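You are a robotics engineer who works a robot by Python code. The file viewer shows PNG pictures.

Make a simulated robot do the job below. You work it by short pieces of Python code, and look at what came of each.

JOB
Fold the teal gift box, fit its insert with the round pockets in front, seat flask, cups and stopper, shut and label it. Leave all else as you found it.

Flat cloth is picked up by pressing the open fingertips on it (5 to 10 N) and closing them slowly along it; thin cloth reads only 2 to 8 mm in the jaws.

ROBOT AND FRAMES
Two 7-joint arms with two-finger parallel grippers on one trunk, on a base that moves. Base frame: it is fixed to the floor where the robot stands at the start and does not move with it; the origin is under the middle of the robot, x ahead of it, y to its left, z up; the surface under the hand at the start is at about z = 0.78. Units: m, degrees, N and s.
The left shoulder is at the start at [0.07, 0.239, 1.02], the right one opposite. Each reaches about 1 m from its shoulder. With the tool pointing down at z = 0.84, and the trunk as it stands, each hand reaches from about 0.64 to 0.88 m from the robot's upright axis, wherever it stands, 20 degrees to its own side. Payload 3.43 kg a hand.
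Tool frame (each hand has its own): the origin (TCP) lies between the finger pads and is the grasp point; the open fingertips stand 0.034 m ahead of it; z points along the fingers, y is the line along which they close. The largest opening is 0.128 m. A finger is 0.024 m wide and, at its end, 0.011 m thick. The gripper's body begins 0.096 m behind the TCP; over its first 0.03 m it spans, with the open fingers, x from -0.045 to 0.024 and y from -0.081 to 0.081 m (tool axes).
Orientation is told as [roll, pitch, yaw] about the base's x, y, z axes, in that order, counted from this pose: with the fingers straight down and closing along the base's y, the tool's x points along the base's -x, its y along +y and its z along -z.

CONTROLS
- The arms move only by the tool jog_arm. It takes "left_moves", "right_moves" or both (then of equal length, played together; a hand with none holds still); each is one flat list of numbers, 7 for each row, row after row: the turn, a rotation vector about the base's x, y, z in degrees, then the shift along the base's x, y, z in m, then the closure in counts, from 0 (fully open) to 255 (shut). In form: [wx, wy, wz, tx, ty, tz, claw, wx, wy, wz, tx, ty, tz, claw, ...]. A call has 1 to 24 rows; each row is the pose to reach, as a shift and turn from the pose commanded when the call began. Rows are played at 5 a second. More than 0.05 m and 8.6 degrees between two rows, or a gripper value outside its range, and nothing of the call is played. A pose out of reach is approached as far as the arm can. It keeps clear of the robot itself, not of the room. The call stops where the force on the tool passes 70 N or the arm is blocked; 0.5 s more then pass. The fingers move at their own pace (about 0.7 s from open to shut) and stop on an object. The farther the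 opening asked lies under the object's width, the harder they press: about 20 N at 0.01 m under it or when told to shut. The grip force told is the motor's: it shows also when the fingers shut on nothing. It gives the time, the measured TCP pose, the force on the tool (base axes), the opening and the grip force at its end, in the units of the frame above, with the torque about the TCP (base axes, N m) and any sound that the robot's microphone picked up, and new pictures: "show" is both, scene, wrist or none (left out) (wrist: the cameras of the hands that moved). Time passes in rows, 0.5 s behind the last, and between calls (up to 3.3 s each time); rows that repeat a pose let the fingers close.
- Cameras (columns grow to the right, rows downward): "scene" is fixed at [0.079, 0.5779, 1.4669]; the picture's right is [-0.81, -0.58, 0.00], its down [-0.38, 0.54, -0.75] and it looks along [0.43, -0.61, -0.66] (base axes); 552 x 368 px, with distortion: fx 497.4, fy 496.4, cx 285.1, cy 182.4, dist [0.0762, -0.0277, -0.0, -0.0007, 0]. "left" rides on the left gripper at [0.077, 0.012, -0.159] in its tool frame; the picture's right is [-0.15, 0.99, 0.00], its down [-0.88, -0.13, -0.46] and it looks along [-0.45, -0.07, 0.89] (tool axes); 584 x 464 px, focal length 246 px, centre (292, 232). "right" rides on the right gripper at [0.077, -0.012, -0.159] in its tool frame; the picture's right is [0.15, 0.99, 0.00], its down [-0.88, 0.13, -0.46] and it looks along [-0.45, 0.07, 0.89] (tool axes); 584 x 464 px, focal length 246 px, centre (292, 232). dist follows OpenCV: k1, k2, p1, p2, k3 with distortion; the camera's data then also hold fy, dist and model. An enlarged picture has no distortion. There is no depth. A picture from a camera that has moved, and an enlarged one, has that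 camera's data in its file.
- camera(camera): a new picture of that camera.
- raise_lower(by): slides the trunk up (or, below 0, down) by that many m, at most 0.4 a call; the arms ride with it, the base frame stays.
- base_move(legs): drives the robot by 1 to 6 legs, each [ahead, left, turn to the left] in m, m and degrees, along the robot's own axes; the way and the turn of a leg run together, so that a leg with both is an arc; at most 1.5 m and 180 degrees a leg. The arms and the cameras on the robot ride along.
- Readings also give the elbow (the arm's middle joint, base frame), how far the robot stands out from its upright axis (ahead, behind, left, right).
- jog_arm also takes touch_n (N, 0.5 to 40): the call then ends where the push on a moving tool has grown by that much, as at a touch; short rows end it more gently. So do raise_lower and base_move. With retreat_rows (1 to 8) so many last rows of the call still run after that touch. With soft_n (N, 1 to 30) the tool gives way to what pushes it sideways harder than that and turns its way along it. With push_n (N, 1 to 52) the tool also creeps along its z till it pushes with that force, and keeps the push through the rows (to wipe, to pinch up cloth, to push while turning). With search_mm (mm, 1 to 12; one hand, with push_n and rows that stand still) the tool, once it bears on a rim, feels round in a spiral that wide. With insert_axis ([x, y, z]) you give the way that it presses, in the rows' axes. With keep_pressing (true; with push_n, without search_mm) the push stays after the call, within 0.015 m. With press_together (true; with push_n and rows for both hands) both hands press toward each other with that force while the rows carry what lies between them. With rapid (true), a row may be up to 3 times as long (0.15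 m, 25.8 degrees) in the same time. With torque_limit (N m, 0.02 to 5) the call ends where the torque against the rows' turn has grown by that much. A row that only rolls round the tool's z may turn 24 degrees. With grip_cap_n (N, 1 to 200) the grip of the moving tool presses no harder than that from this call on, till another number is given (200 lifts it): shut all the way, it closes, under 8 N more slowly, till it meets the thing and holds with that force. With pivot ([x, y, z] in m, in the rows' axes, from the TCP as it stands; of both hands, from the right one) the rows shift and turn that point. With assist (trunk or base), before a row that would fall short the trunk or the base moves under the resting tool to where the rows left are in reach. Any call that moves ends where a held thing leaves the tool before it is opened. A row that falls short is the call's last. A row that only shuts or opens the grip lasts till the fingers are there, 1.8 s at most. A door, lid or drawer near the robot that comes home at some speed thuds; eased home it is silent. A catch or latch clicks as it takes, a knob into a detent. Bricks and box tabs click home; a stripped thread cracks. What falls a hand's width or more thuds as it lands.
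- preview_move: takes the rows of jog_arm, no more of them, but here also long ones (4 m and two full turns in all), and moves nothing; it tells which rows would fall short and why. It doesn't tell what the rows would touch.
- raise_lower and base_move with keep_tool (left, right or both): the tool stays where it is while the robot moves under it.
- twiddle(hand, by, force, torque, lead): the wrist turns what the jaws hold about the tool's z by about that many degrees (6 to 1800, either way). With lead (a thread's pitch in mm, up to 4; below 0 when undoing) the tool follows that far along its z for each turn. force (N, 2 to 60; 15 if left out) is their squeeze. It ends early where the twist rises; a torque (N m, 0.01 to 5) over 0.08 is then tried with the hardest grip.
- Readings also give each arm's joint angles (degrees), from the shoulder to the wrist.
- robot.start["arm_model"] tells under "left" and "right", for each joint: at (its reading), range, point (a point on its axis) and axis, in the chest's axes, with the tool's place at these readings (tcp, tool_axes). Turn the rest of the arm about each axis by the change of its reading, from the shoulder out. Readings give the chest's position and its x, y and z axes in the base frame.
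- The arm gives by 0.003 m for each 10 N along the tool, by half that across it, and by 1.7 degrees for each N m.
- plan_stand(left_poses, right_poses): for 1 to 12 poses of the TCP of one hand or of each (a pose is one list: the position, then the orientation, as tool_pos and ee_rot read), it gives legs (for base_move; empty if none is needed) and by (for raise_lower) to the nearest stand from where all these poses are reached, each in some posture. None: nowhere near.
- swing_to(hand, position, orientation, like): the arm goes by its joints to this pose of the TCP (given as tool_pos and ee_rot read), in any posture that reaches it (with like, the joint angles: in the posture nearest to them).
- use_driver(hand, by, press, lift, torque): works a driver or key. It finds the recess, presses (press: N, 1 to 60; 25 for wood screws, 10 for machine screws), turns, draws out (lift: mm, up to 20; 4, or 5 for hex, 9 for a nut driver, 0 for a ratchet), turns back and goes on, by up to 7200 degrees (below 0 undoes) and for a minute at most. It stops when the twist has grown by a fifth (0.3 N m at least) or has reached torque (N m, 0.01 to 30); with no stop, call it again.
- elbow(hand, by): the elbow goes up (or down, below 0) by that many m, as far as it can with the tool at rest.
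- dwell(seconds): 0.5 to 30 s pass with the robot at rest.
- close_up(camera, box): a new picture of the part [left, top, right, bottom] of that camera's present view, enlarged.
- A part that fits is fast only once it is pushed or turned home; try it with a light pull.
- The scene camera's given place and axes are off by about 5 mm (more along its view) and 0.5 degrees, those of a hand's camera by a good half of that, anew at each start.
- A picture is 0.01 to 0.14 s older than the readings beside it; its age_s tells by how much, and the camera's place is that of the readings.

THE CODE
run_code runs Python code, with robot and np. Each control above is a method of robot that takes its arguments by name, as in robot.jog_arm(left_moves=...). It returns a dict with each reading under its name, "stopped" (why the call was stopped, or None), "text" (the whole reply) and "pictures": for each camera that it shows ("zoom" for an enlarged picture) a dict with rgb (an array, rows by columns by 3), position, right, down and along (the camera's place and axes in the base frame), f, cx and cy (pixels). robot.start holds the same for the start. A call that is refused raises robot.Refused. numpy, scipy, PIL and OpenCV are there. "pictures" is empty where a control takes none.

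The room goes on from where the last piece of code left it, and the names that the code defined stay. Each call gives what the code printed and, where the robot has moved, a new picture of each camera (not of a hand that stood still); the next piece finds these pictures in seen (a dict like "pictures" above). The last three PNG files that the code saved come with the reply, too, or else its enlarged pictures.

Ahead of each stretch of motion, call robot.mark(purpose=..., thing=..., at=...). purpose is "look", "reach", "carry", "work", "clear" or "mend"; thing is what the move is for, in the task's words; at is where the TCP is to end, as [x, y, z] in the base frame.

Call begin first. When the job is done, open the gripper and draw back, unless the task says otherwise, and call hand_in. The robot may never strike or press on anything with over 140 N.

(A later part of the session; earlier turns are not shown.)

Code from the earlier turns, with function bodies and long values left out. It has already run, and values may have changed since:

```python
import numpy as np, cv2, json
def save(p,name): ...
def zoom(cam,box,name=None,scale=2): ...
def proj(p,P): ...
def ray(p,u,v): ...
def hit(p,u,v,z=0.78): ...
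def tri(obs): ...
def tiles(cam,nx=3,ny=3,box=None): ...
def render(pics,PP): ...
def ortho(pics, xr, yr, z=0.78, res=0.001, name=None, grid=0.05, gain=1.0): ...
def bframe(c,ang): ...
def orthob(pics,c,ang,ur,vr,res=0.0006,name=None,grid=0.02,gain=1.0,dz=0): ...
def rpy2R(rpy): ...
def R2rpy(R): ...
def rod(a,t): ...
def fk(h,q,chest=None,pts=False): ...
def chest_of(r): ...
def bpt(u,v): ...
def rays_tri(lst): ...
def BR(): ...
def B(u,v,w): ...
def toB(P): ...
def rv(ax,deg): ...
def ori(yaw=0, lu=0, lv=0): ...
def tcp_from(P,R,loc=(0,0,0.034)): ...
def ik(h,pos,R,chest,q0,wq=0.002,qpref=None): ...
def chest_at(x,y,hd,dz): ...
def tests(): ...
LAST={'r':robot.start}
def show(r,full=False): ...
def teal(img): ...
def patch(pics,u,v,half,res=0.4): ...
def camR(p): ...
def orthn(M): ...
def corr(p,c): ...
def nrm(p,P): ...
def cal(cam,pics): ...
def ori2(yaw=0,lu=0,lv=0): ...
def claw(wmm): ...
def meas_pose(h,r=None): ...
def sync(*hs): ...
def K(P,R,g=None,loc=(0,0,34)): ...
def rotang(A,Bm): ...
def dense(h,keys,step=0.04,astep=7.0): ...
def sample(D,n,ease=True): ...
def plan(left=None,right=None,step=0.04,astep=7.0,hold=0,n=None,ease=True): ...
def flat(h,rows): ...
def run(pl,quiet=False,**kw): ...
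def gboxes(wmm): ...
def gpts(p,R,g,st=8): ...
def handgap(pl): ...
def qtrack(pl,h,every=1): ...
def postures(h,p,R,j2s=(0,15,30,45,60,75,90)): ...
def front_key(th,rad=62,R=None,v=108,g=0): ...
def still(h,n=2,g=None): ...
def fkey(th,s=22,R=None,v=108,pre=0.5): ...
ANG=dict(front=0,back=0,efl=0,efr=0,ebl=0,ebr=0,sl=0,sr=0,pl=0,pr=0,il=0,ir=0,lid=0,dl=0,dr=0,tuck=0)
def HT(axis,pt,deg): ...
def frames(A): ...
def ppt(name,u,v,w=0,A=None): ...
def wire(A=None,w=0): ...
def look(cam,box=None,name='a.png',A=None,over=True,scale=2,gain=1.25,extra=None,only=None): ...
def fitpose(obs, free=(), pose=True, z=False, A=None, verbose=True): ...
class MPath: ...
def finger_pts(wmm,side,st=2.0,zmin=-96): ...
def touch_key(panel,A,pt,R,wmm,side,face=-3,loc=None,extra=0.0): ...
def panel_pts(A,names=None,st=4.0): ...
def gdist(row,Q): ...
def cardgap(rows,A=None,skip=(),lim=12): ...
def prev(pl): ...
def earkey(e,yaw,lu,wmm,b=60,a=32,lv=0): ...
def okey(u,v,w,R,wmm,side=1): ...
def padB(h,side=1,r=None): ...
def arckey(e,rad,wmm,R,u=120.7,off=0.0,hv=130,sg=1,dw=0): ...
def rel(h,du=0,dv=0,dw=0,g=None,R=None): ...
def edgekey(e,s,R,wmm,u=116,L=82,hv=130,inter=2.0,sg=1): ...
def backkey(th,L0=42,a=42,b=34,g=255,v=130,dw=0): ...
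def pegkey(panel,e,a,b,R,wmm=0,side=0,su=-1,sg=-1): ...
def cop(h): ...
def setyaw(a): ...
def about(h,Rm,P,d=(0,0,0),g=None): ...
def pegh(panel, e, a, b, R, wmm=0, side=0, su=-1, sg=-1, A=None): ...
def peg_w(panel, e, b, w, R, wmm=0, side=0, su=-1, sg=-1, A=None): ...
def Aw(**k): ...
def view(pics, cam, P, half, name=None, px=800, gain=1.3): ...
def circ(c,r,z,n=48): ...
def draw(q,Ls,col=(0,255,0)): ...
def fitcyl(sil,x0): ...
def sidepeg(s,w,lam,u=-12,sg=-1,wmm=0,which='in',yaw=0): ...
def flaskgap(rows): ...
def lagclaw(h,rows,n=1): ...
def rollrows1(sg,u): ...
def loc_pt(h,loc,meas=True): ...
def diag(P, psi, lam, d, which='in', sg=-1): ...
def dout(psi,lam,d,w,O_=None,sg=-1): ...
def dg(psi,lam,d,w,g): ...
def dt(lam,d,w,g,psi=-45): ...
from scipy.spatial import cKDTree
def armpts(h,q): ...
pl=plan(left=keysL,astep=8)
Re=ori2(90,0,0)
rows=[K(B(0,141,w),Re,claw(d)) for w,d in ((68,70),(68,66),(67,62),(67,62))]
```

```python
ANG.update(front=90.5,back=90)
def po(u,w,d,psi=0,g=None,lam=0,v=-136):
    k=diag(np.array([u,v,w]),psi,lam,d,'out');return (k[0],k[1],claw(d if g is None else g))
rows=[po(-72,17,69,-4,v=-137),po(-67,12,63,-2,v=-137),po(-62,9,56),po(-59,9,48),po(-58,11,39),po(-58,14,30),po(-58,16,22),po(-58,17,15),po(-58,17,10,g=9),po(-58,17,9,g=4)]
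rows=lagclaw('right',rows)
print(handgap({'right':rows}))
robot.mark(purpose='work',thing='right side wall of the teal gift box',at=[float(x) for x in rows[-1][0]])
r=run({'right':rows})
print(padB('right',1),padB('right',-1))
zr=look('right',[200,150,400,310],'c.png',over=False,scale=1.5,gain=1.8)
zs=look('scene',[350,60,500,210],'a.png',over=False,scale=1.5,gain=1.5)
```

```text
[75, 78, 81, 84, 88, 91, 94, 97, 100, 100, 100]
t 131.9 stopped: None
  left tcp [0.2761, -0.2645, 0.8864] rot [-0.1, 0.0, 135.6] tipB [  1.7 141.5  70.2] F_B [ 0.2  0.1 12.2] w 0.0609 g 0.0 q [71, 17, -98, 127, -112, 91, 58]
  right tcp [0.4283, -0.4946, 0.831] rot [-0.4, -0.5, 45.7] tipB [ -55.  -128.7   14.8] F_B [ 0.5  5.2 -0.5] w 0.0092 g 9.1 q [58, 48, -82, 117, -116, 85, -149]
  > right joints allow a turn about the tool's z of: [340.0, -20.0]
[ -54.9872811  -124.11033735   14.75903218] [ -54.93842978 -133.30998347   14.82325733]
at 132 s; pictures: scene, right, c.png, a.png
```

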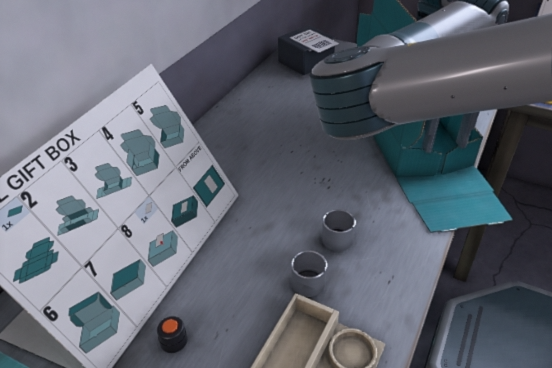

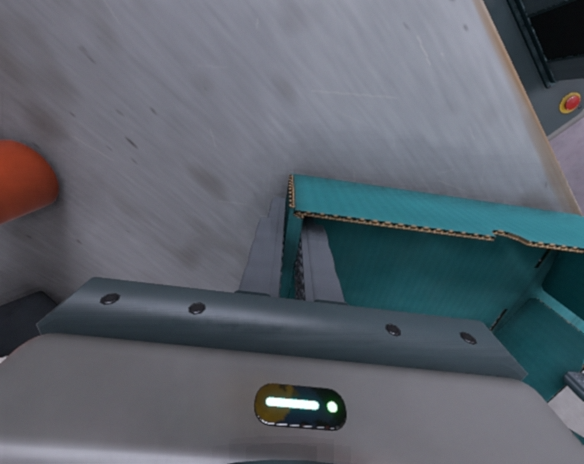

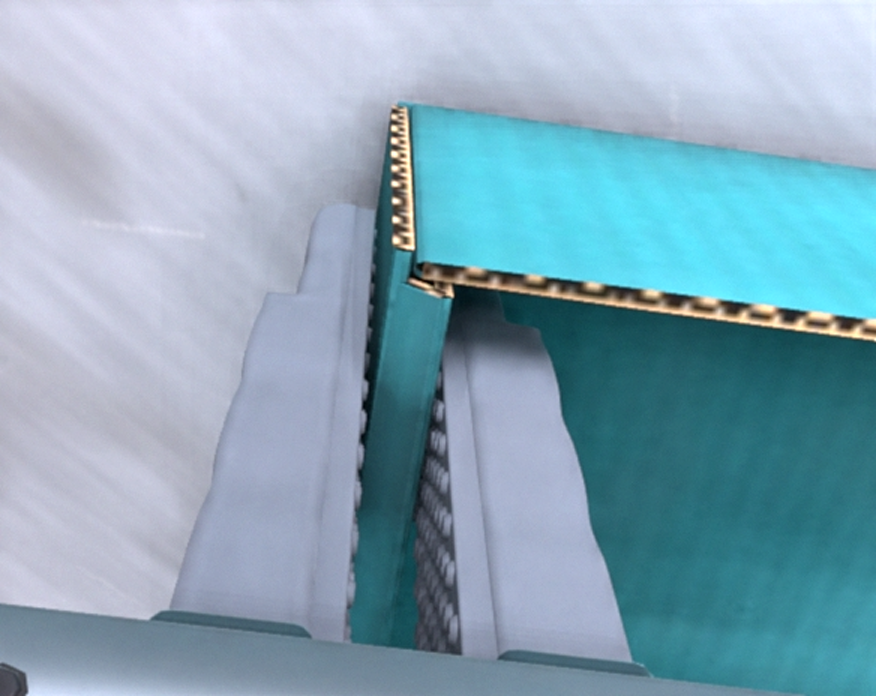

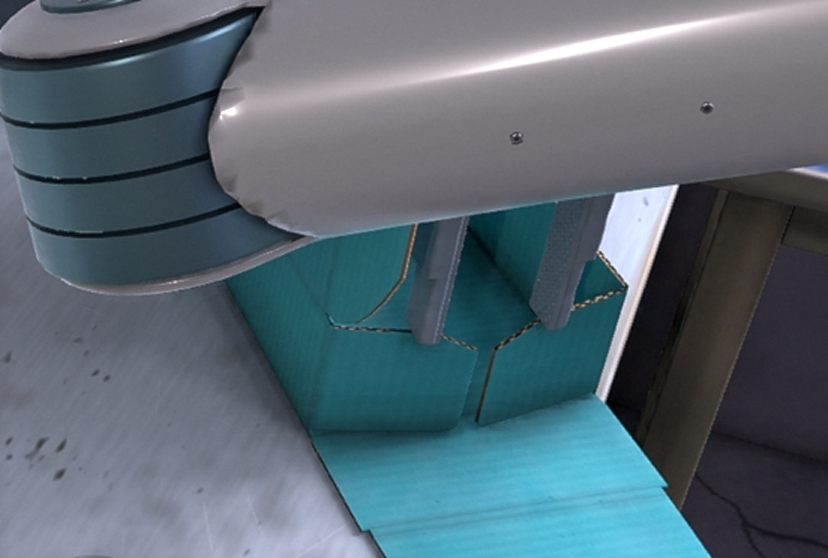

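```python
sync('right');ANG.update(sr=90,pr=65,ir=115,front=90,back=90)
tR=cKDTree(gpts(*meas_pose('right'),claw(9),st=8));PP=panel_pts(ANG)
ch=chest_of(LAST['r']);q0=np.array([80,12,-112,102,-128,30,-47.])
res=[]
for yaw in (0,10,-10):
  for lv in (30,38,46,54):
    for lu in (0,-4):
      for u in (25,31,37):
        k=K(B(u,-130,80),ori2(yaw,lu,lv),255,loc=(0,11,34))
        dh=tR.query(gpts(*k,st=10))[0].min()*1000;dl=min(gdist(k,PP[n]) for n in ('lid','dr','dl','tuck'))-1.5
        res.append((round(min(dh,dl+4)),yaw,lv,lu,u,round(dh),round(dl)))
res.sort(key=lambda x:-x[0])
for x in res[:14]:
    k=K(B(x[4],-130,80),ori2(x[1],x[3],x[2]),255,loc=(0,11,34));q,ep,er,mg=ik('left',k[0],k[1],ch,q0,wq=0.01);print(x,q.round().astype(int),round(mg))
```

```text
(13, 0, 46, 0, 31, 14, 9) [  70   11 -101  106 -153   53  -29] 11
(13, 0, 54, 0, 31, 17, 9) [  54   15  -87  108 -163   53  -40] 1
(11, 0, 38, 0, 31, 11, 9) [  78    7 -106  102 -140   53  -29] 24
(11, 0, 54, 0, 25, 11, 15) [  51   14  -84  108 -163   55  -44] 1
(11, 10, 54, -4, 25, 11, 10) [  39   11  -70  108 -163   61  -53] 1
(9, 0, 46, 0, 25, 9, 15) [  69   11 -101  106 -153   54  -29] 11
(9, 0, 46, -4, 37, 9, 6) [  70   10 -102  106 -155   56  -29] 9
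(8, 0, 54, -4, 31, 8, 10) [  39   11  -69  108 -163   61  -64] 1
(8, 0, 54, -4, 37, 13, 4) [  38   11  -68  108 -163   61  -65] 1
(8, 10, 46, -4, 25, 8, 10) [  68   10 -100  107 -156   58  -21] 8
(8, 10, 46, -4, 31, 13, 4) [  68   10 -100  106 -155   58  -21] 9
(8, 10, 54, -4, 31, 16, 4) [  38   11  -68  108 -163   61  -55] 1
(7, 0, 38, 0, 37, 17, 3) [  78    7 -106  102 -139   52  -30] 25
(7, 0, 46, 0, 37, 19, 3) [  70   12 -100  105 -152   53  -30] 12
at 132 s; pictures: none, as the robot has not moved
```

```python
Rs=ori2(0,0,42)
keysL=[K(B(1,141,84),Re,claw(62)),K(B(-8,125,108),ori2(72,0,3),claw(45)),K(B(-4,70,122),ori2(35,0,14),claw(15)),K(B(22,0,120),ori2(8,0,28),255),K(B(34,-90,108),ori2(0,0,40),255,loc=(0,11,34)),K(B(34,-129,93),Rs,255,loc=(0,11,34))]
pl=plan(left=keysL,astep=8)
print(len(pl['left']),handgap(pl));cardgap(pl['left'],skip=('floor',),lim=9);print(qtrack(pl,'left',3))
```

```text
16 [103, 106, 108, 106, 104, 105, 106, 97, 82, 68, 55, 43, 28, 23, 17, 15]
  row 0 {'lid': 4, 'tuck': 4, 'dl': 3}
  row 1 {'dl': 2}
  row 2 {'dl': 5}
  row 3 {'lid': 5, 'tuck': 7, 'dl': 4}
  row 4 {'lid': 0, 'tuck': 0, 'dl': 6}
  row 5 {'lid': 2, 'tuck': 1}
  row 6 {'lid': 6, 'tuck': 3}
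  row 7 {'tuck': 5}
  row 8 {'tuck': 5}
  row 9 {'tuck': 6}
  row 10 {'tuck': 6}
  row 11 {'tuck': 7}
  row 12 {'tuck': 7}
  row 13 {'lid': 7, 'tuck': 6}
  row 14 {'lid': 6, 'tuck': 6}
  row 15 {'lid': 6, 'tuck': 6}
[([74, 17, -97, 127, -110, 90, 57], 0, 0), ([79, 15, -99, 129, -110, 86, 38], 0, 0), ([82, 14, -101, 128, -115, 80, 17], 0, 0), ([84, 15, -105, 126, -124, 72, -3], 0, 0), ([84, 14, -108, 119, -137, 60, -19], 0, 0), ([79, 9, -107, 105, -145, 51, -24], 0, 0)]
at 132 s; pictures: none, as the robot has not moved
```

```python
keysL=[K(B(-1,141,84),Re,claw(62)),K(B(-18,125,108),ori2(72,0,3),claw(45)),K(B(-12,70,122),ori2(35,0,14),claw(15)),K(B(16,0,120),ori2(8,0,28),255),K(B(33,-90,108),ori2(0,0,40),255,loc=(0,11,34)),K(B(33,-129,93),Rs,255,loc=(0,11,34))]
pl=plan(left=keysL,astep=8)
print(len(pl['left']),handgap(pl));cardgap(pl['left'],skip=('floor',),lim=7)
robot.mark(purpose='reach',thing='top of the right side wall of the teal gift box',at=[float(x) for x in pl['left'][-1][0]])
r=run(pl)
print(loc_pt('left',(0,11,34)),padB('right',1),padB('right',-1))
z1=look('left',[170,110,400,290],'a.png',over=True,scale=1.5,gain=1.6,only=['pr','ir','back','lid','floor'])
zr=look('right',[200,150,400,310],'c.png',over=False,scale=1.5,gain=1.8)
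```

```text
16 [103, 105, 108, 106, 104, 105, 103, 95, 81, 66, 53, 39, 24, 22, 16, 14]
  row 0 {'lid': 6, 'dl': 5}
t 135.6 stopped: None
  left tcp [0.4782, -0.4208, 0.9065] rot [-41.8, 0.3, 45.4] tipB [  32.2 -134.8   98.9] F_B [0.8 0.1 0. ] w 0.0 g 15.7 q [77, 9, -106, 106, -146, 52, -25]
  right tcp [0.4296, -0.4964, 0.834] rot [-0.2, -0.1, 45.2] tipB [ -55.6 -130.8   17.8] F_B [ 0.5 -1.6  1.7] w 0.0091 g 8.5 q [58, 48, -82, 117, -116, 85, -149]
  > left joints allow a turn about the tool's z of: [200.0, -260.0]
  > the left forearm leant on something, up to 9 N
[  32.15279003 -126.63566464   91.61142839] [ -55.55513531 -126.2328877    17.7733981 ] [ -55.58572686 -135.33278084   17.80516298]
at 136 s; pictures: scene, left, a.png, c.png
```

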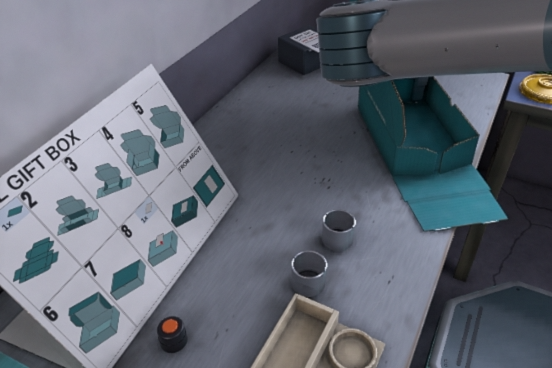

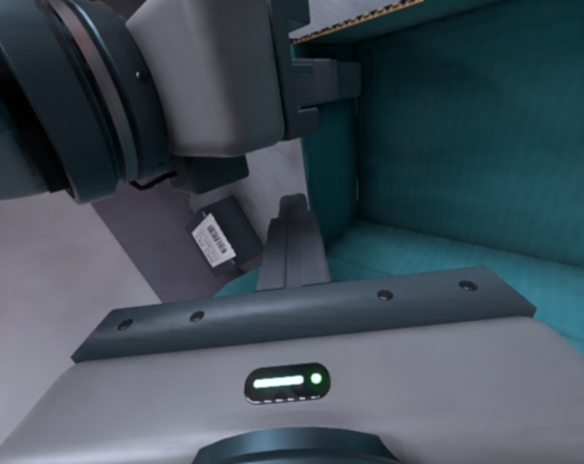

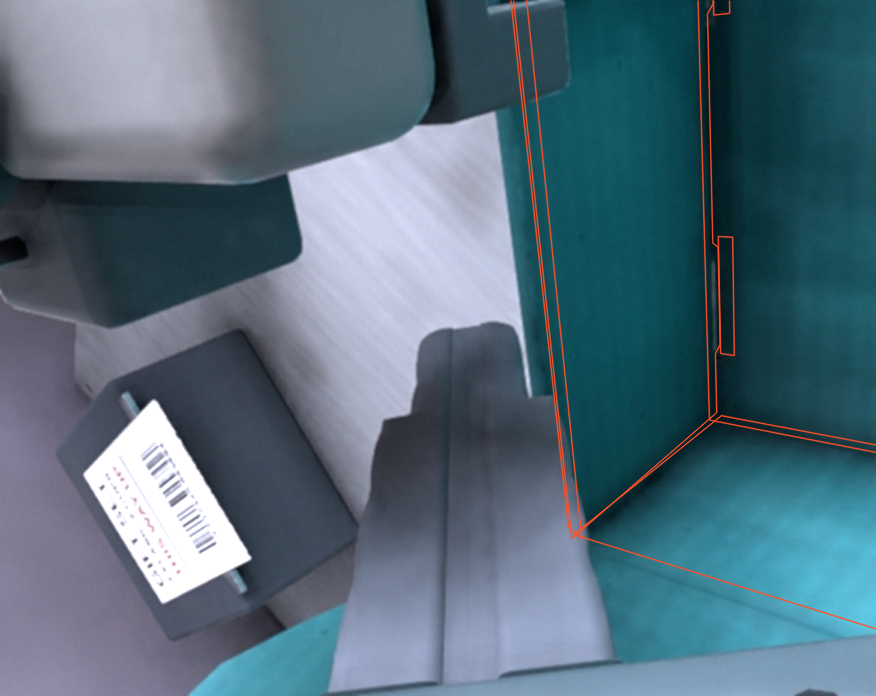

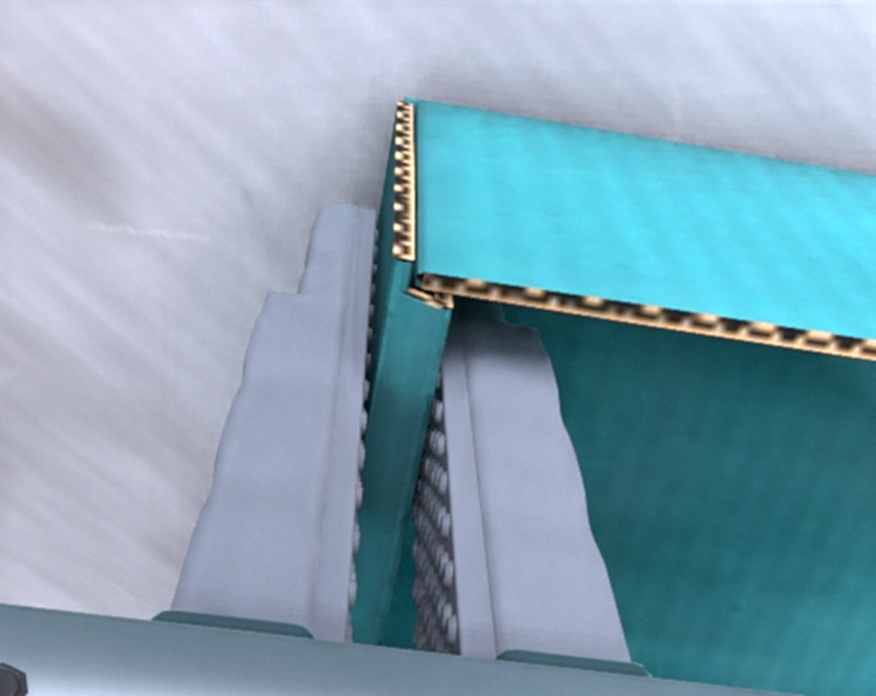

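```python
zs=look('scene',[330,60,520,240],'a.png',over=True,scale=2,gain=1.5)
zl=look('left',[260,0,584,330],'b.png',over=True,scale=2,gain=1.8)
print(LAST['r']['text'])
q=np.array(LAST['r']['left_joint angles']);P=fk('left',q,chest_of(LAST['r']),True)[2];print([toB(p).round() for p in P])
```

```text
time_s: 135.6
left_tool_pos: [0.4782, -0.4208, 0.9065]
left_ee_rot: [-41.8, 0.3, 45.4]
left_wrist_force: [0.5, 0.7, 0.0]
left_wrist_torque: [-0.02, 0.0, -0.03]
left_gripper_width: 0.0
left_grasp_force: 15.7
left_joint angles: [77.4, 9.3, -105.9, 106.3, -145.8, 52.5, -25.0]
left_elbow: [0.3423, 0.0182, 1.1702]
right_tool_pos: [0.4296, -0.4964, 0.834]
right_ee_rot: [-0.2, -0.1, 45.2]
right_wrist_force: [1.5, -0.8, 1.7]
right_wrist_torque: [-0.02, 0.0, -0.25]
right_gripper_width: 0.0091
right_grasp_force: 8.5
right_joint angles: [58.3, 48.5, -82.0, 116.6, -116.2, 85.0, -148.8]
right_elbow: [0.3185, -0.8119, 1.1159]
left joints allow a turn about the tool's z of: [200.0, -260.0]
the left forearm leant on something, up to 9 N
trunk travel left (down, up): [-0.751, 0.189]
robot x, y, heading: [-0.0994, -0.3326, 8.2]
stands out: [0.58, 0.299, 0.345, 0.614]
chest position: [-0.0903, -0.3298, 1.2724]
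chest axes: [[0.9888, 0.1491, -0.0036], [-0.1491, 0.9888, 0.0012], [0.0037, -0.0007, 1.0]]
[array([-150.,  449.,  490.]), array([-104.,  510.,  490.]), array([  7., 452., 463.]), array([251., 291., 388.]), array([197., 199., 354.]), array([ 32.,  49., 302.]), array([ 32.,  12., 261.])]
at 136 s; pictures: a.png, b.png
```

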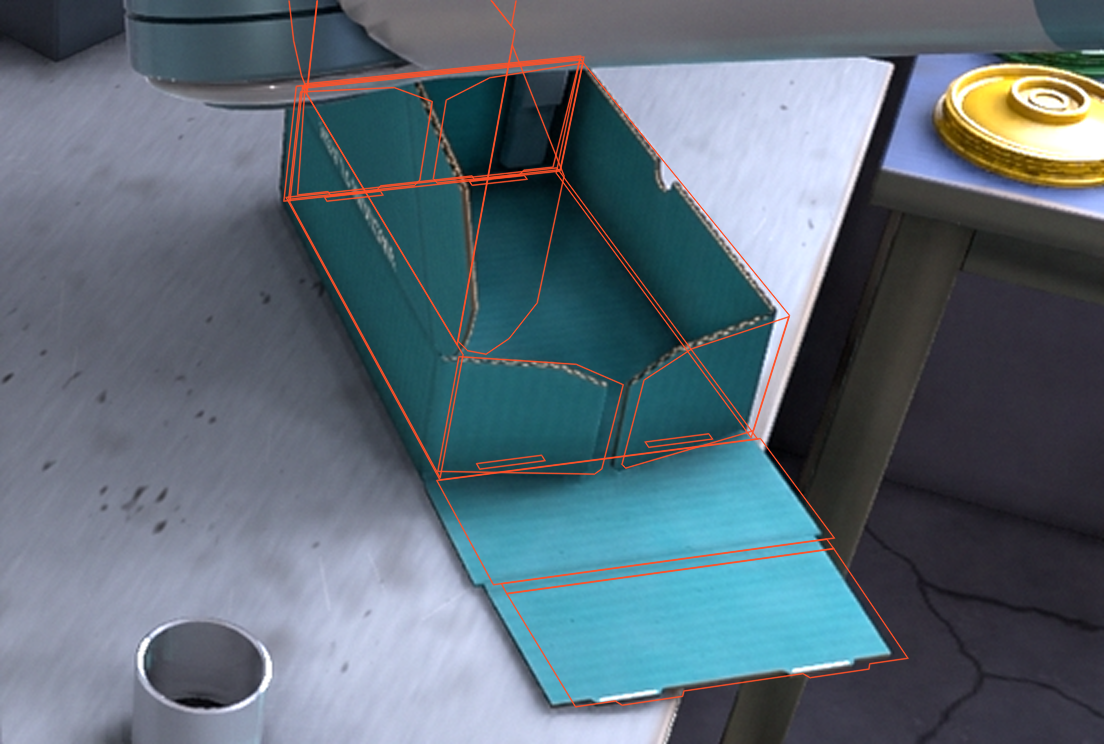

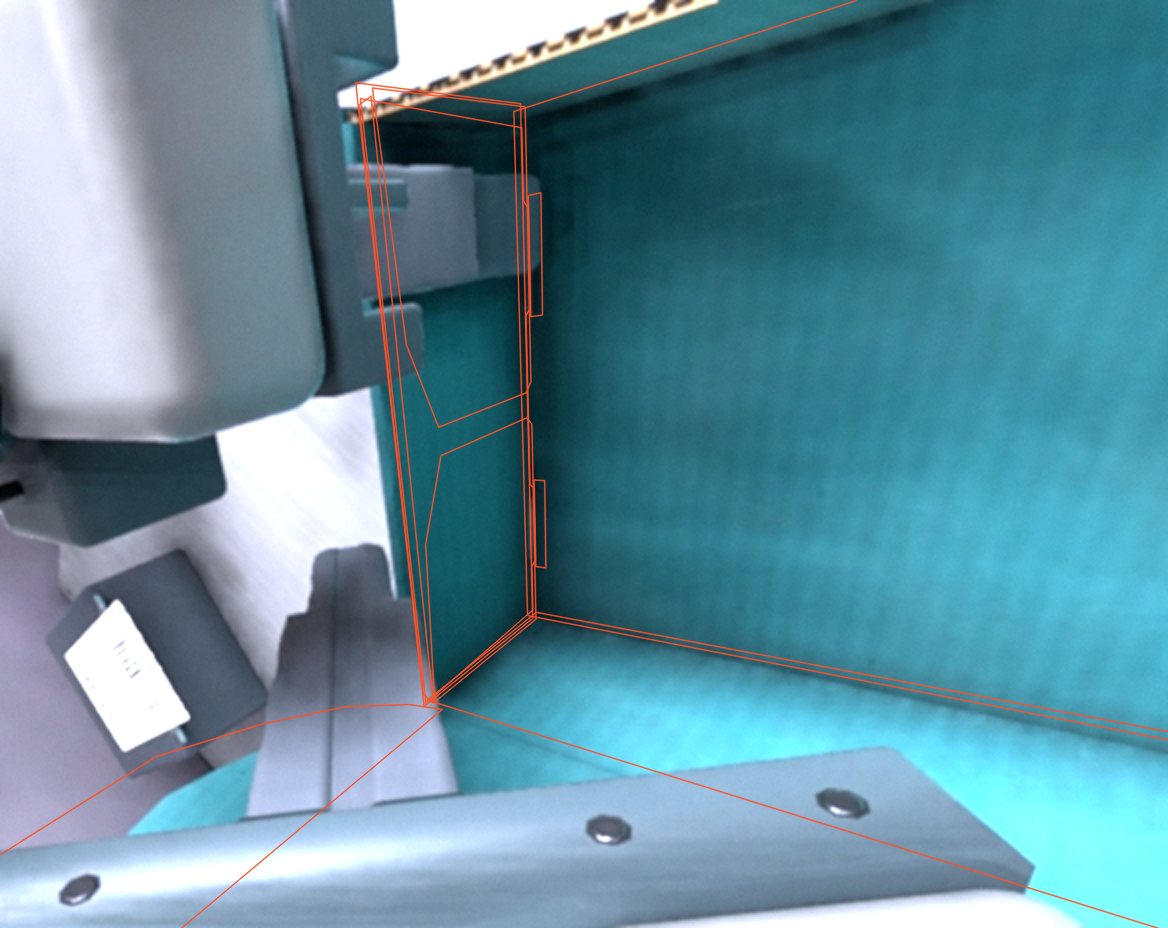

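```python
obs=[(zs,553,705,'il',81,294),(zs,890,655,'il',-81,294),(zs,474,583,'sl',88,211.5),(zs,819,537,'sl',-88,211.5),(zs,774,314,'front',-164.6,130),(zs,443,357,'ebl',162.5,130),
(zs,477,303,'dl',238,190.5),(zs,467,186,'dl',303,190.5),(zl,352,120,'front',-164.6,-130),(zl,527,126,'floor',-84.8,-125),(zl,531,620,'floor',84.8,-125)]
ANG['lid']=-10
fitpose(obs,free=('front','back','lid'))
print(loc_pt('left',(0,11,34)),padB('right',1),padB('right',-1))
z1=look('left',[170,110,400,290],'a.png',over=True,scale=1.5,gain=1.6,only=['pr','ir','back','lid','floor'],extra=[np.array([B(-80,-134.8,79),B(80,-134.8,79),B(80,-125,83),B(-80,-125,83)])])
```

```text
box [ 0.3817 -0.3644  0.7822] 44.73 {'front': np.float64(90.3), 'back': np.float64(89.4), 'lid': np.float64(-12.9)} res mm [ 0.6 -1.6 -0.8  0.5  0.7 -1.6 -0.6 -0.5 -0.  -0.3 -0.6 -2.3  0.6  1.2
 -0.1  0.1  1.  -0.1  0.9 -0.   1.7  0.4]
[  28.82814958 -122.41194423   91.61142839] [ -58.87857795 -123.02214412   17.7733981 ] [ -58.80407163 -132.12178366   17.80516298]
at 136 s; pictures: a.png
```

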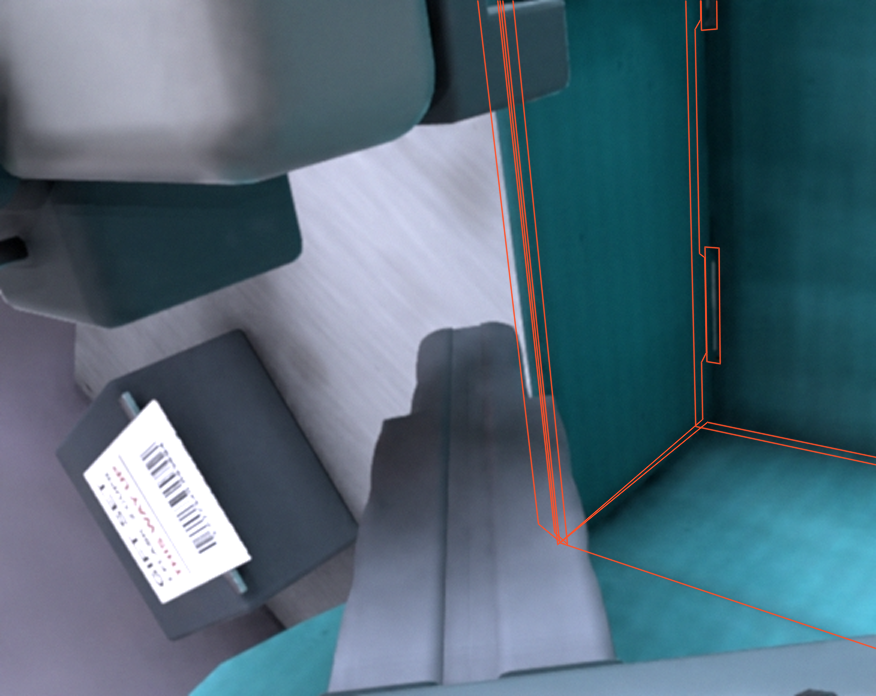

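```python
Rs=ori2(0,0,42)
rows=[K(B(33,v,w),Rs,255,loc=(0,11,34)) for v,w in ((-128.5,88),(-129,83),(-129,79),(-129,75),(-129,72),(-129,70),(-129,70))]
rr=[rel('right',dw=-2)]*len(rows)
print(handgap({'left':rows,'right':rr}))
robot.mark(purpose='work',thing='top of the right side wall of the teal gift box',at=[float(x) for x in rows[-1][0]])
r=run({'left':rows,'right':rr})
print(loc_pt('left',(0,11,34)))
z1=look('left',[170,110,400,290],'a.png',over=False,scale=1.5,gain=2)
zr=look('right',[240,170,350,260],'c.png',over=False,scale=1.5,gain=1.8)
```

```text
[17, 17, 17, 17, 16, 15, 15]
t 137.3 stopped: None
  left tcp [0.4845, -0.4211, 0.8935] rot [-42.5, 0.3, 44.7] tipB [  33.  -135.6   86.2] F_B [-1.9  4.8 19.8] w 0.0 g 15.4 q [76, 9, -106, 104, -147, 50, -26]
  right tcp [0.4282, -0.496, 0.8291] rot [-0.2, -0.5, 45.3] tipB [ -59.3 -126.3   12.9] F_B [ 0.4 -1.3  0.2] w 0.0092 g 9.1 q [58, 49, -82, 116, -117, 84, -149]
  > left joints allow a turn about the tool's z of: [190.0, -270.0]
  > right joints allow a turn about the tool's z of: [340.0, -20.0]
[  32.91672493 -127.45588755   78.79054536]
at 137 s; pictures: scene, right, left, a.png, c.png
```

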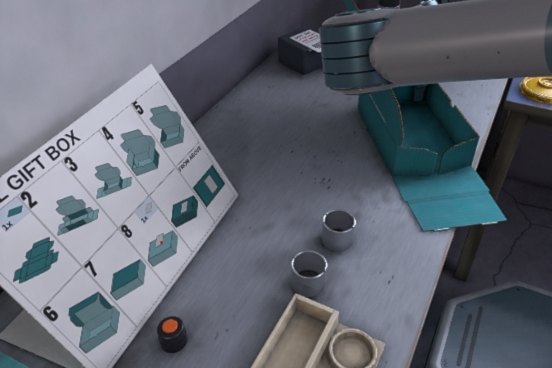

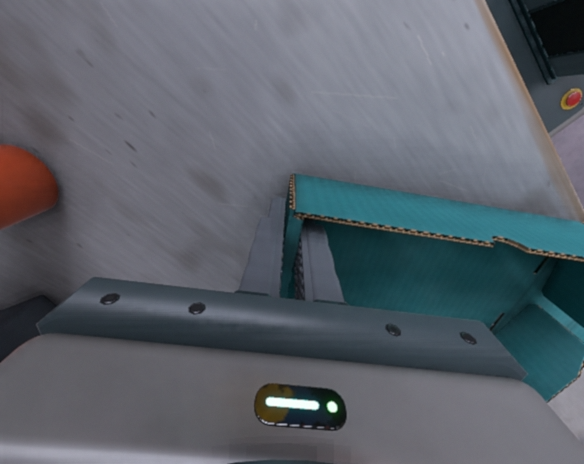

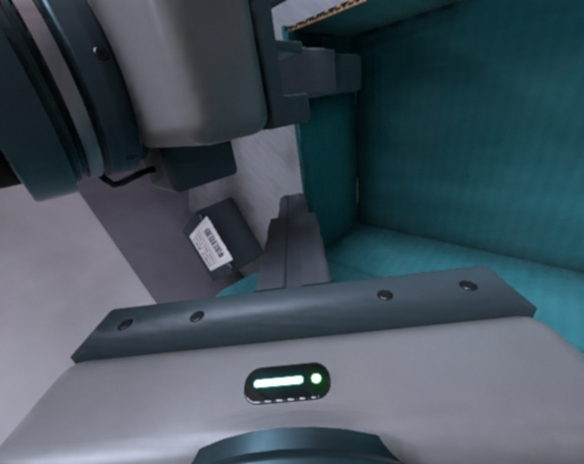

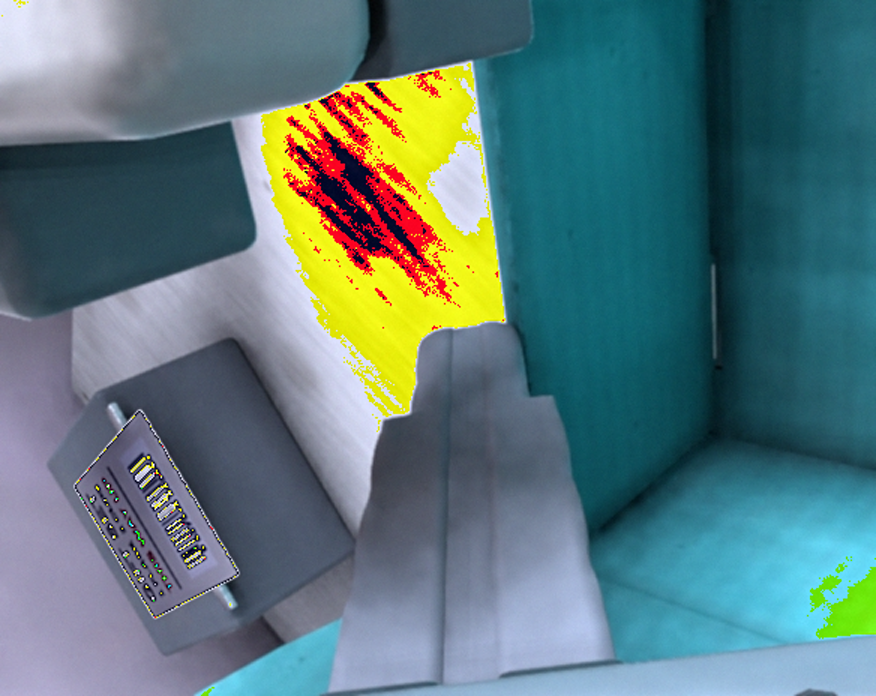

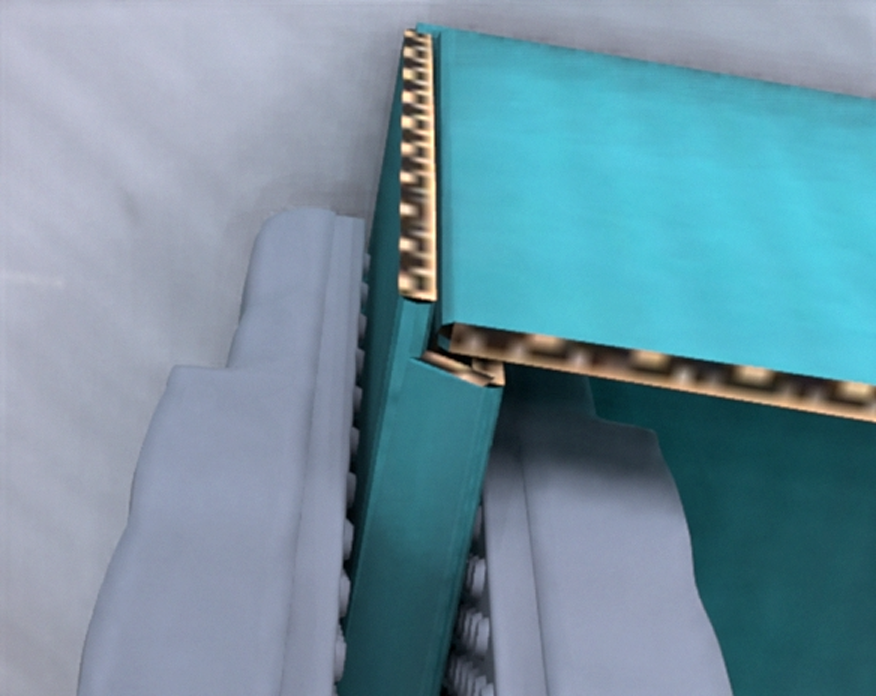

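```python
z1=look('left',[325,160,395,220],'a.png',over=False,scale=2,gain=2.6)
z2=look('scene',[405,80,455,115],'b.png',over=False,scale=2,gain=3.0)
z3=look('right',[275,200,315,232],'c.png',over=False,scale=1.5,gain=1.8)
print(LAST['r']['text'])
```

```text
time_s: 137.3
left_tool_pos: [0.4845, -0.4211, 0.8935]
left_ee_rot: [-42.5, 0.3, 44.7]
left_wrist_force: [-4.7, 2.1, 19.8]
left_wrist_torque: [-0.14, -0.05, -0.02]
left_gripper_width: 0.0
left_grasp_force: 15.4
left_joint angles: [75.9, 9.3, -106.2, 103.9, -147.1, 49.9, -26.4]
left_elbow: [0.3396, 0.018, 1.1615]
right_tool_pos: [0.4282, -0.496, 0.8291]
right_ee_rot: [-0.2, -0.5, 45.3]
right_wrist_force: [1.2, -0.6, 0.2]
right_wrist_torque: [0.18, -0.16, -0.22]
right_gripper_width: 0.0092
right_grasp_force: 9.1
right_joint angles: [57.9, 48.7, -82.0, 116.4, -116.7, 84.3, -149.0]
right_elbow: [0.3131, -0.8146, 1.1152]
left joints allow a turn about the tool's z of: [190.0, -270.0]
right joints allow a turn about the tool's z of: [340.0, -20.0]
trunk travel left (down, up): [-0.751, 0.189]
robot x, y, heading: [-0.0994, -0.3326, 8.2]
stands out: [0.586, 0.299, 0.344, 0.614]
chest position: [-0.0925, -0.3307, 1.2718]
chest axes: [[0.9888, 0.1491, -0.0019], [-0.1491, 0.9888, 0.0007], [0.002, -0.0004, 1.0]]
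at 137 s; pictures: a.png, b.png, c.png
```

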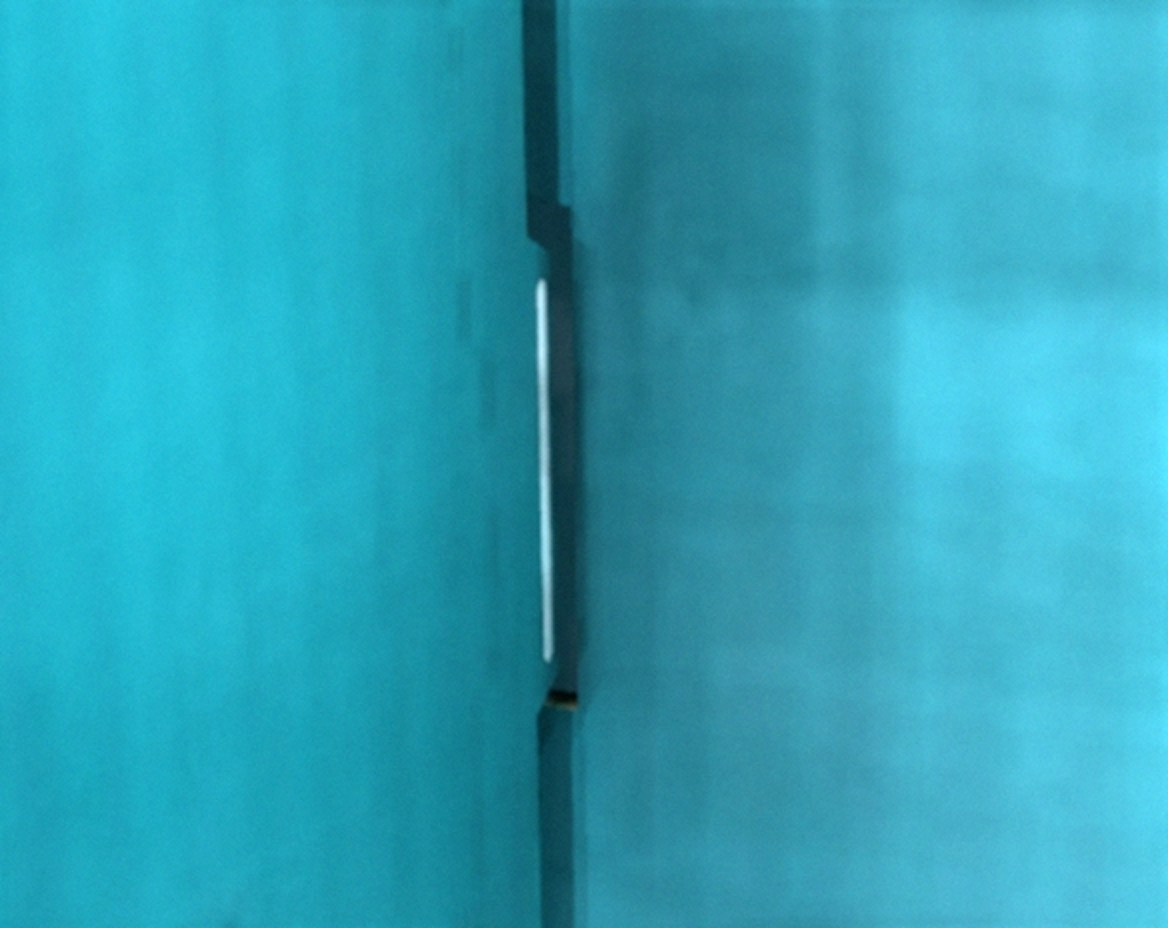

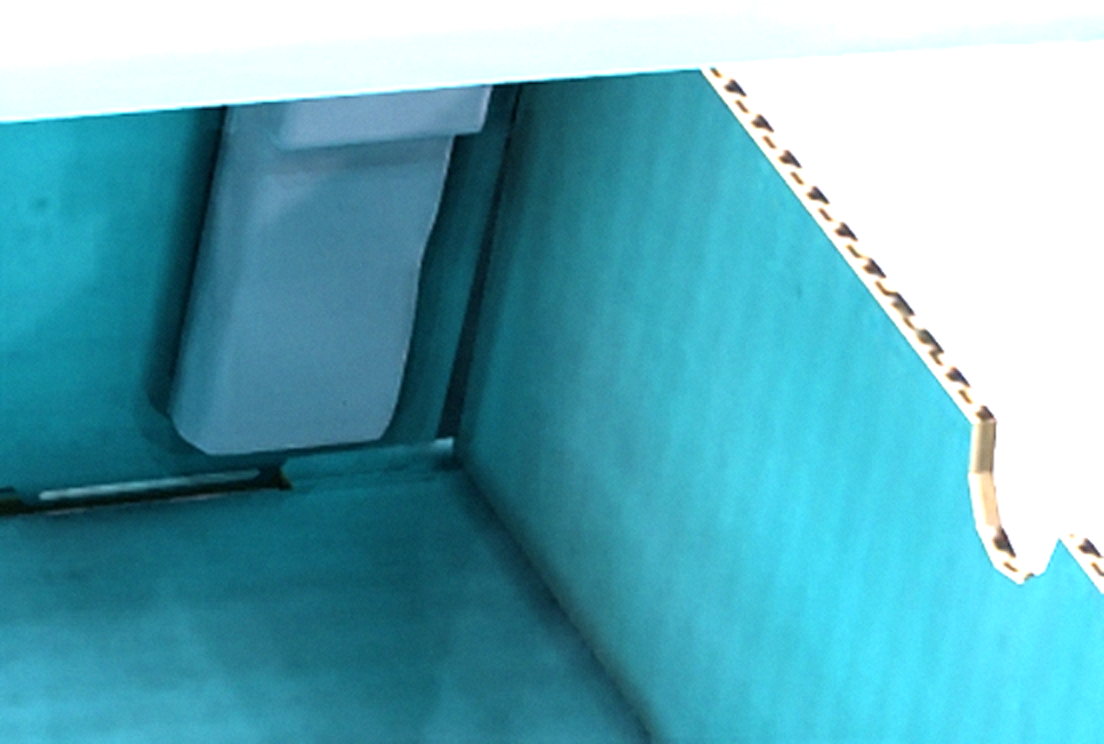

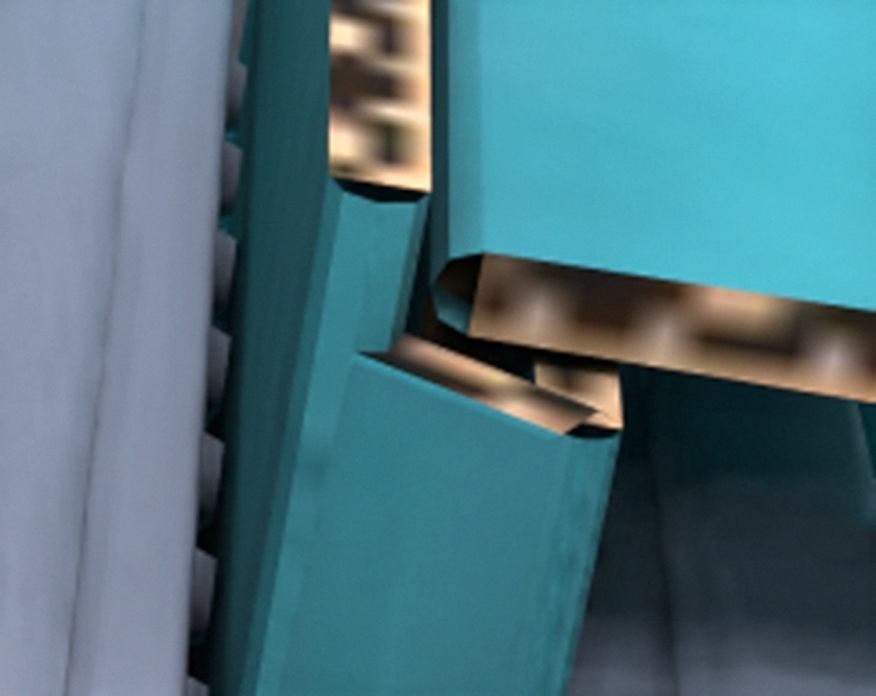

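```python
rows=[K(B(33,v,w),Rs,255,loc=(0,11,34)) for v,w in ((-127.5,69),(-126.5,67.5),(-126,66),(-126,66),(-126,66))]
rr=[rel('right',g=claw(7.5))]*len(rows)
r=run({'left':rows,'right':rr})
print(loc_pt('left',(0,11,34)))
z1=look('left',[325,160,395,220],'a.png',over=False,scale=1,gain=2.6)
z3=look('right',[275,200,315,232],'c.png',over=False,scale=1,gain=1.8)
```

```text
t 138.8 stopped: None
  left tcp [0.4831, -0.4224, 0.8917] rot [-43.3, 0.2, 44.6] tipB [  31.  -135.9   84.7] F_B [-0.1 -0.6 26.4] w 0.0 g 15.7 q [75, 10, -106, 104, -149, 50, -26]
  right tcp [0.4279, -0.4966, 0.8298] rot [-0.2, -0.4, 45.3] tipB [ -60.  -126.5   13.6] F_B [-1.1 -0.8 -0.2] w 0.0092 g 9.6 q [58, 49, -82, 116, -117, 84, -149]
  > left joints allow a turn about the tool's z of: [190.0, -270.0]
  > right joints allow a turn about the tool's z of: [340.0, -20.0]
[  31.03771546 -127.84626028   77.20094268]
at 139 s; pictures: scene, a.png, c.png
```

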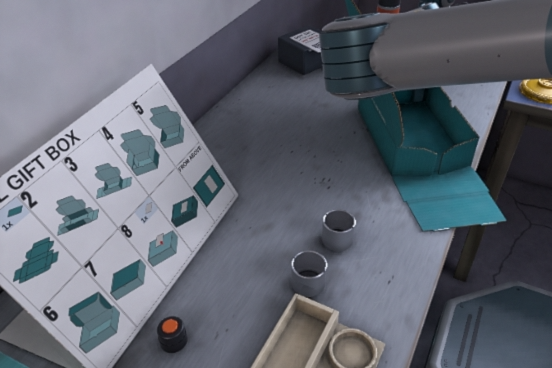

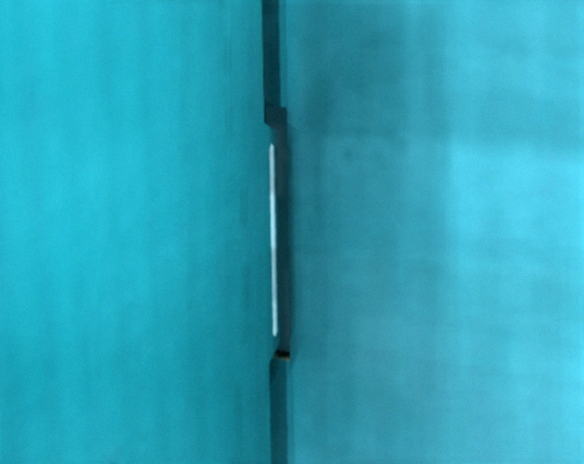

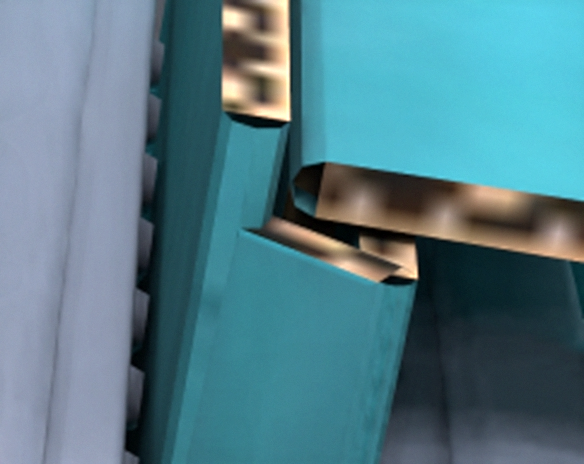

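```python
def tl(h,pts):
    p,R=meas_pose(h);return np.array([p+R@np.array(x)/1000. for x in pts])
z1=look('left',[275,165,335,225],'a.png',over=False,scale=2,gain=1.7)
z2=look('left',[275,165,335,225],'b.png',over=False,scale=2,gain=1.7,extra=[tl('left',[(12,11,34),(12,-11,34),(-12,-11,34),(-12,11,34)])]+[np.array([B(-20,v,w),B(60,v,w)]) for v,w in ((-131.2,77.5),(-122,80.5),(-122,60))])
print(LAST['r']['left_wrist_torque'],LAST['r']['left_wrist_force'],toB(z1['position']))
```

```text
[-0.36, -0.26, -0.07] [0.3, -0.5, 26.4] [-45.62742416   3.4214017  221.15495017]
at 139 s; pictures: a.png, b.png
```

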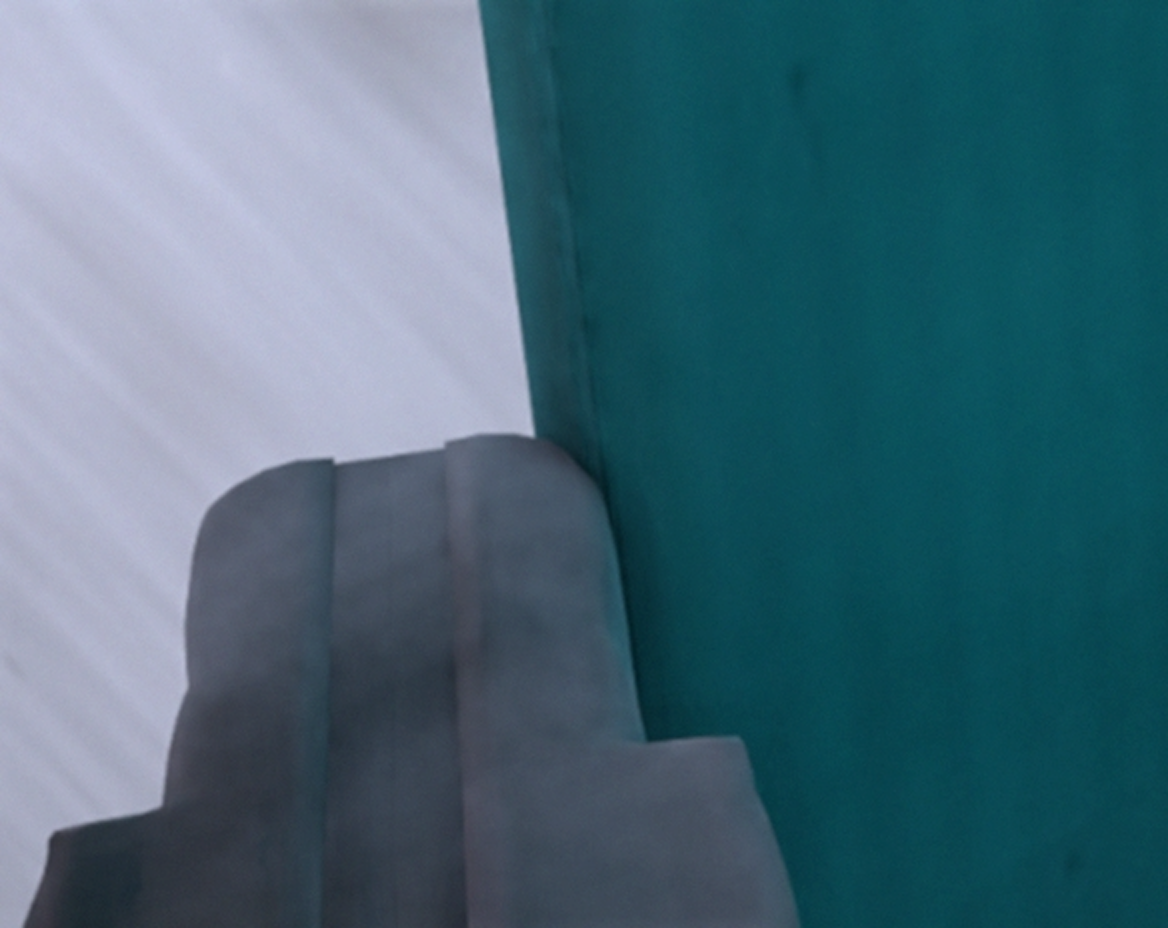

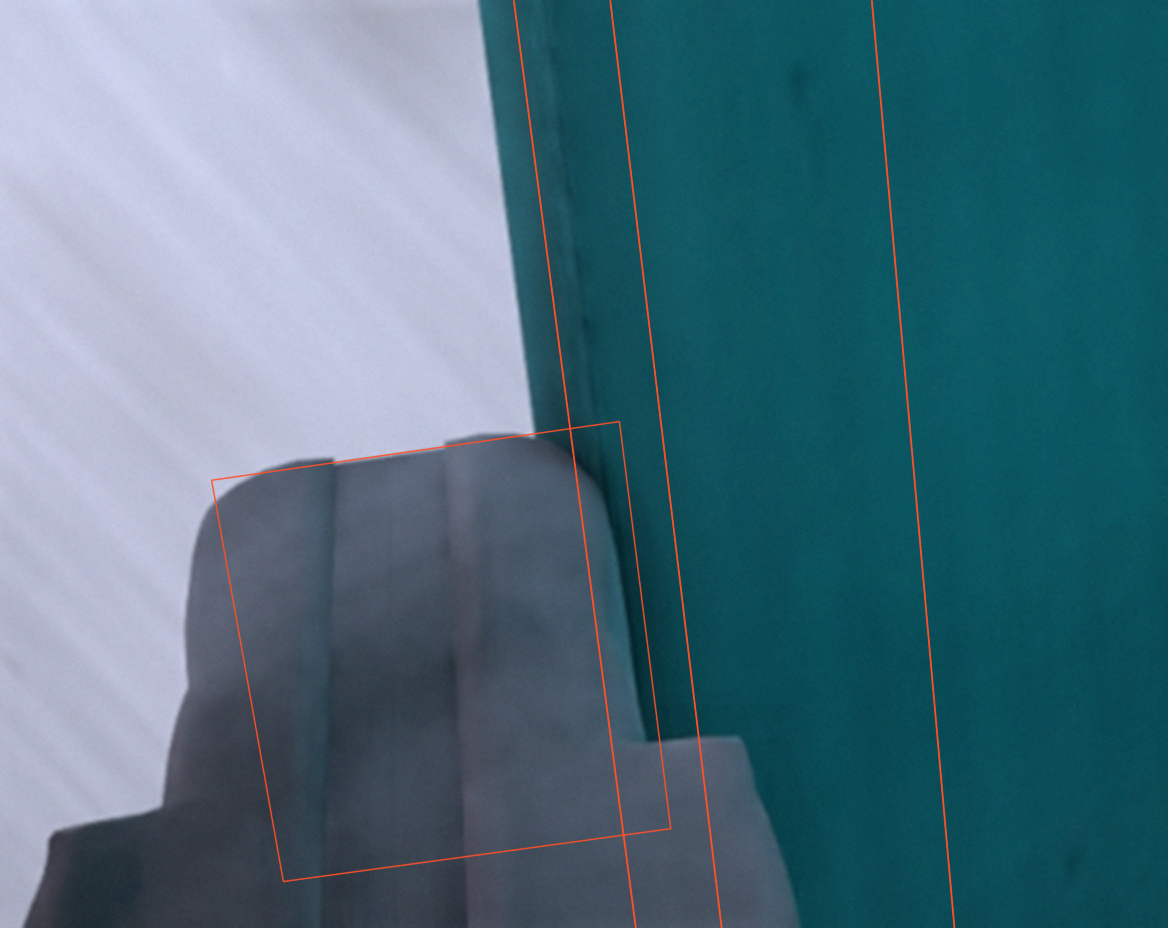

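```python
rr=[rel('right',g=claw(11.0))]*4
r=run({'right':rr})
print(loc_pt('left',(0,11,34)),r['right_wrist_torque'])
z1=look('left',[325,160,395,220],'a.png',over=False,scale=1,gain=2.6)
z3=look('right',[275,200,315,232],'c.png',over=False,scale=1,gain=1.8)
```

```text
t 140.3 stopped: None
  left tcp [0.4834, -0.4224, 0.8915] rot [-43.5, 0.2, 44.5] tipB [  31.2 -136.1   84.6] F_B [-0.6 -2.6 23.5] w 0.0 g 16.1 q [75, 10, -106, 104, -149, 50, -26]
  right tcp [0.4291, -0.495, 0.8325] rot [-0.3, -0.2, 45.4] tipB [ -58.2 -126.3   16.3] F_B [ 0.2 -0.6 -0.6] w 0.0122 g 1.8 q [58, 48, -82, 116, -116, 85, -149]
  > right joints allow a turn about the tool's z of: [340.0, -20.0]
[  31.22385268 -128.16972505   77.05458905] [0.04, 0.04, -0.03]
at 140 s; pictures: scene, right, a.png, c.png
```

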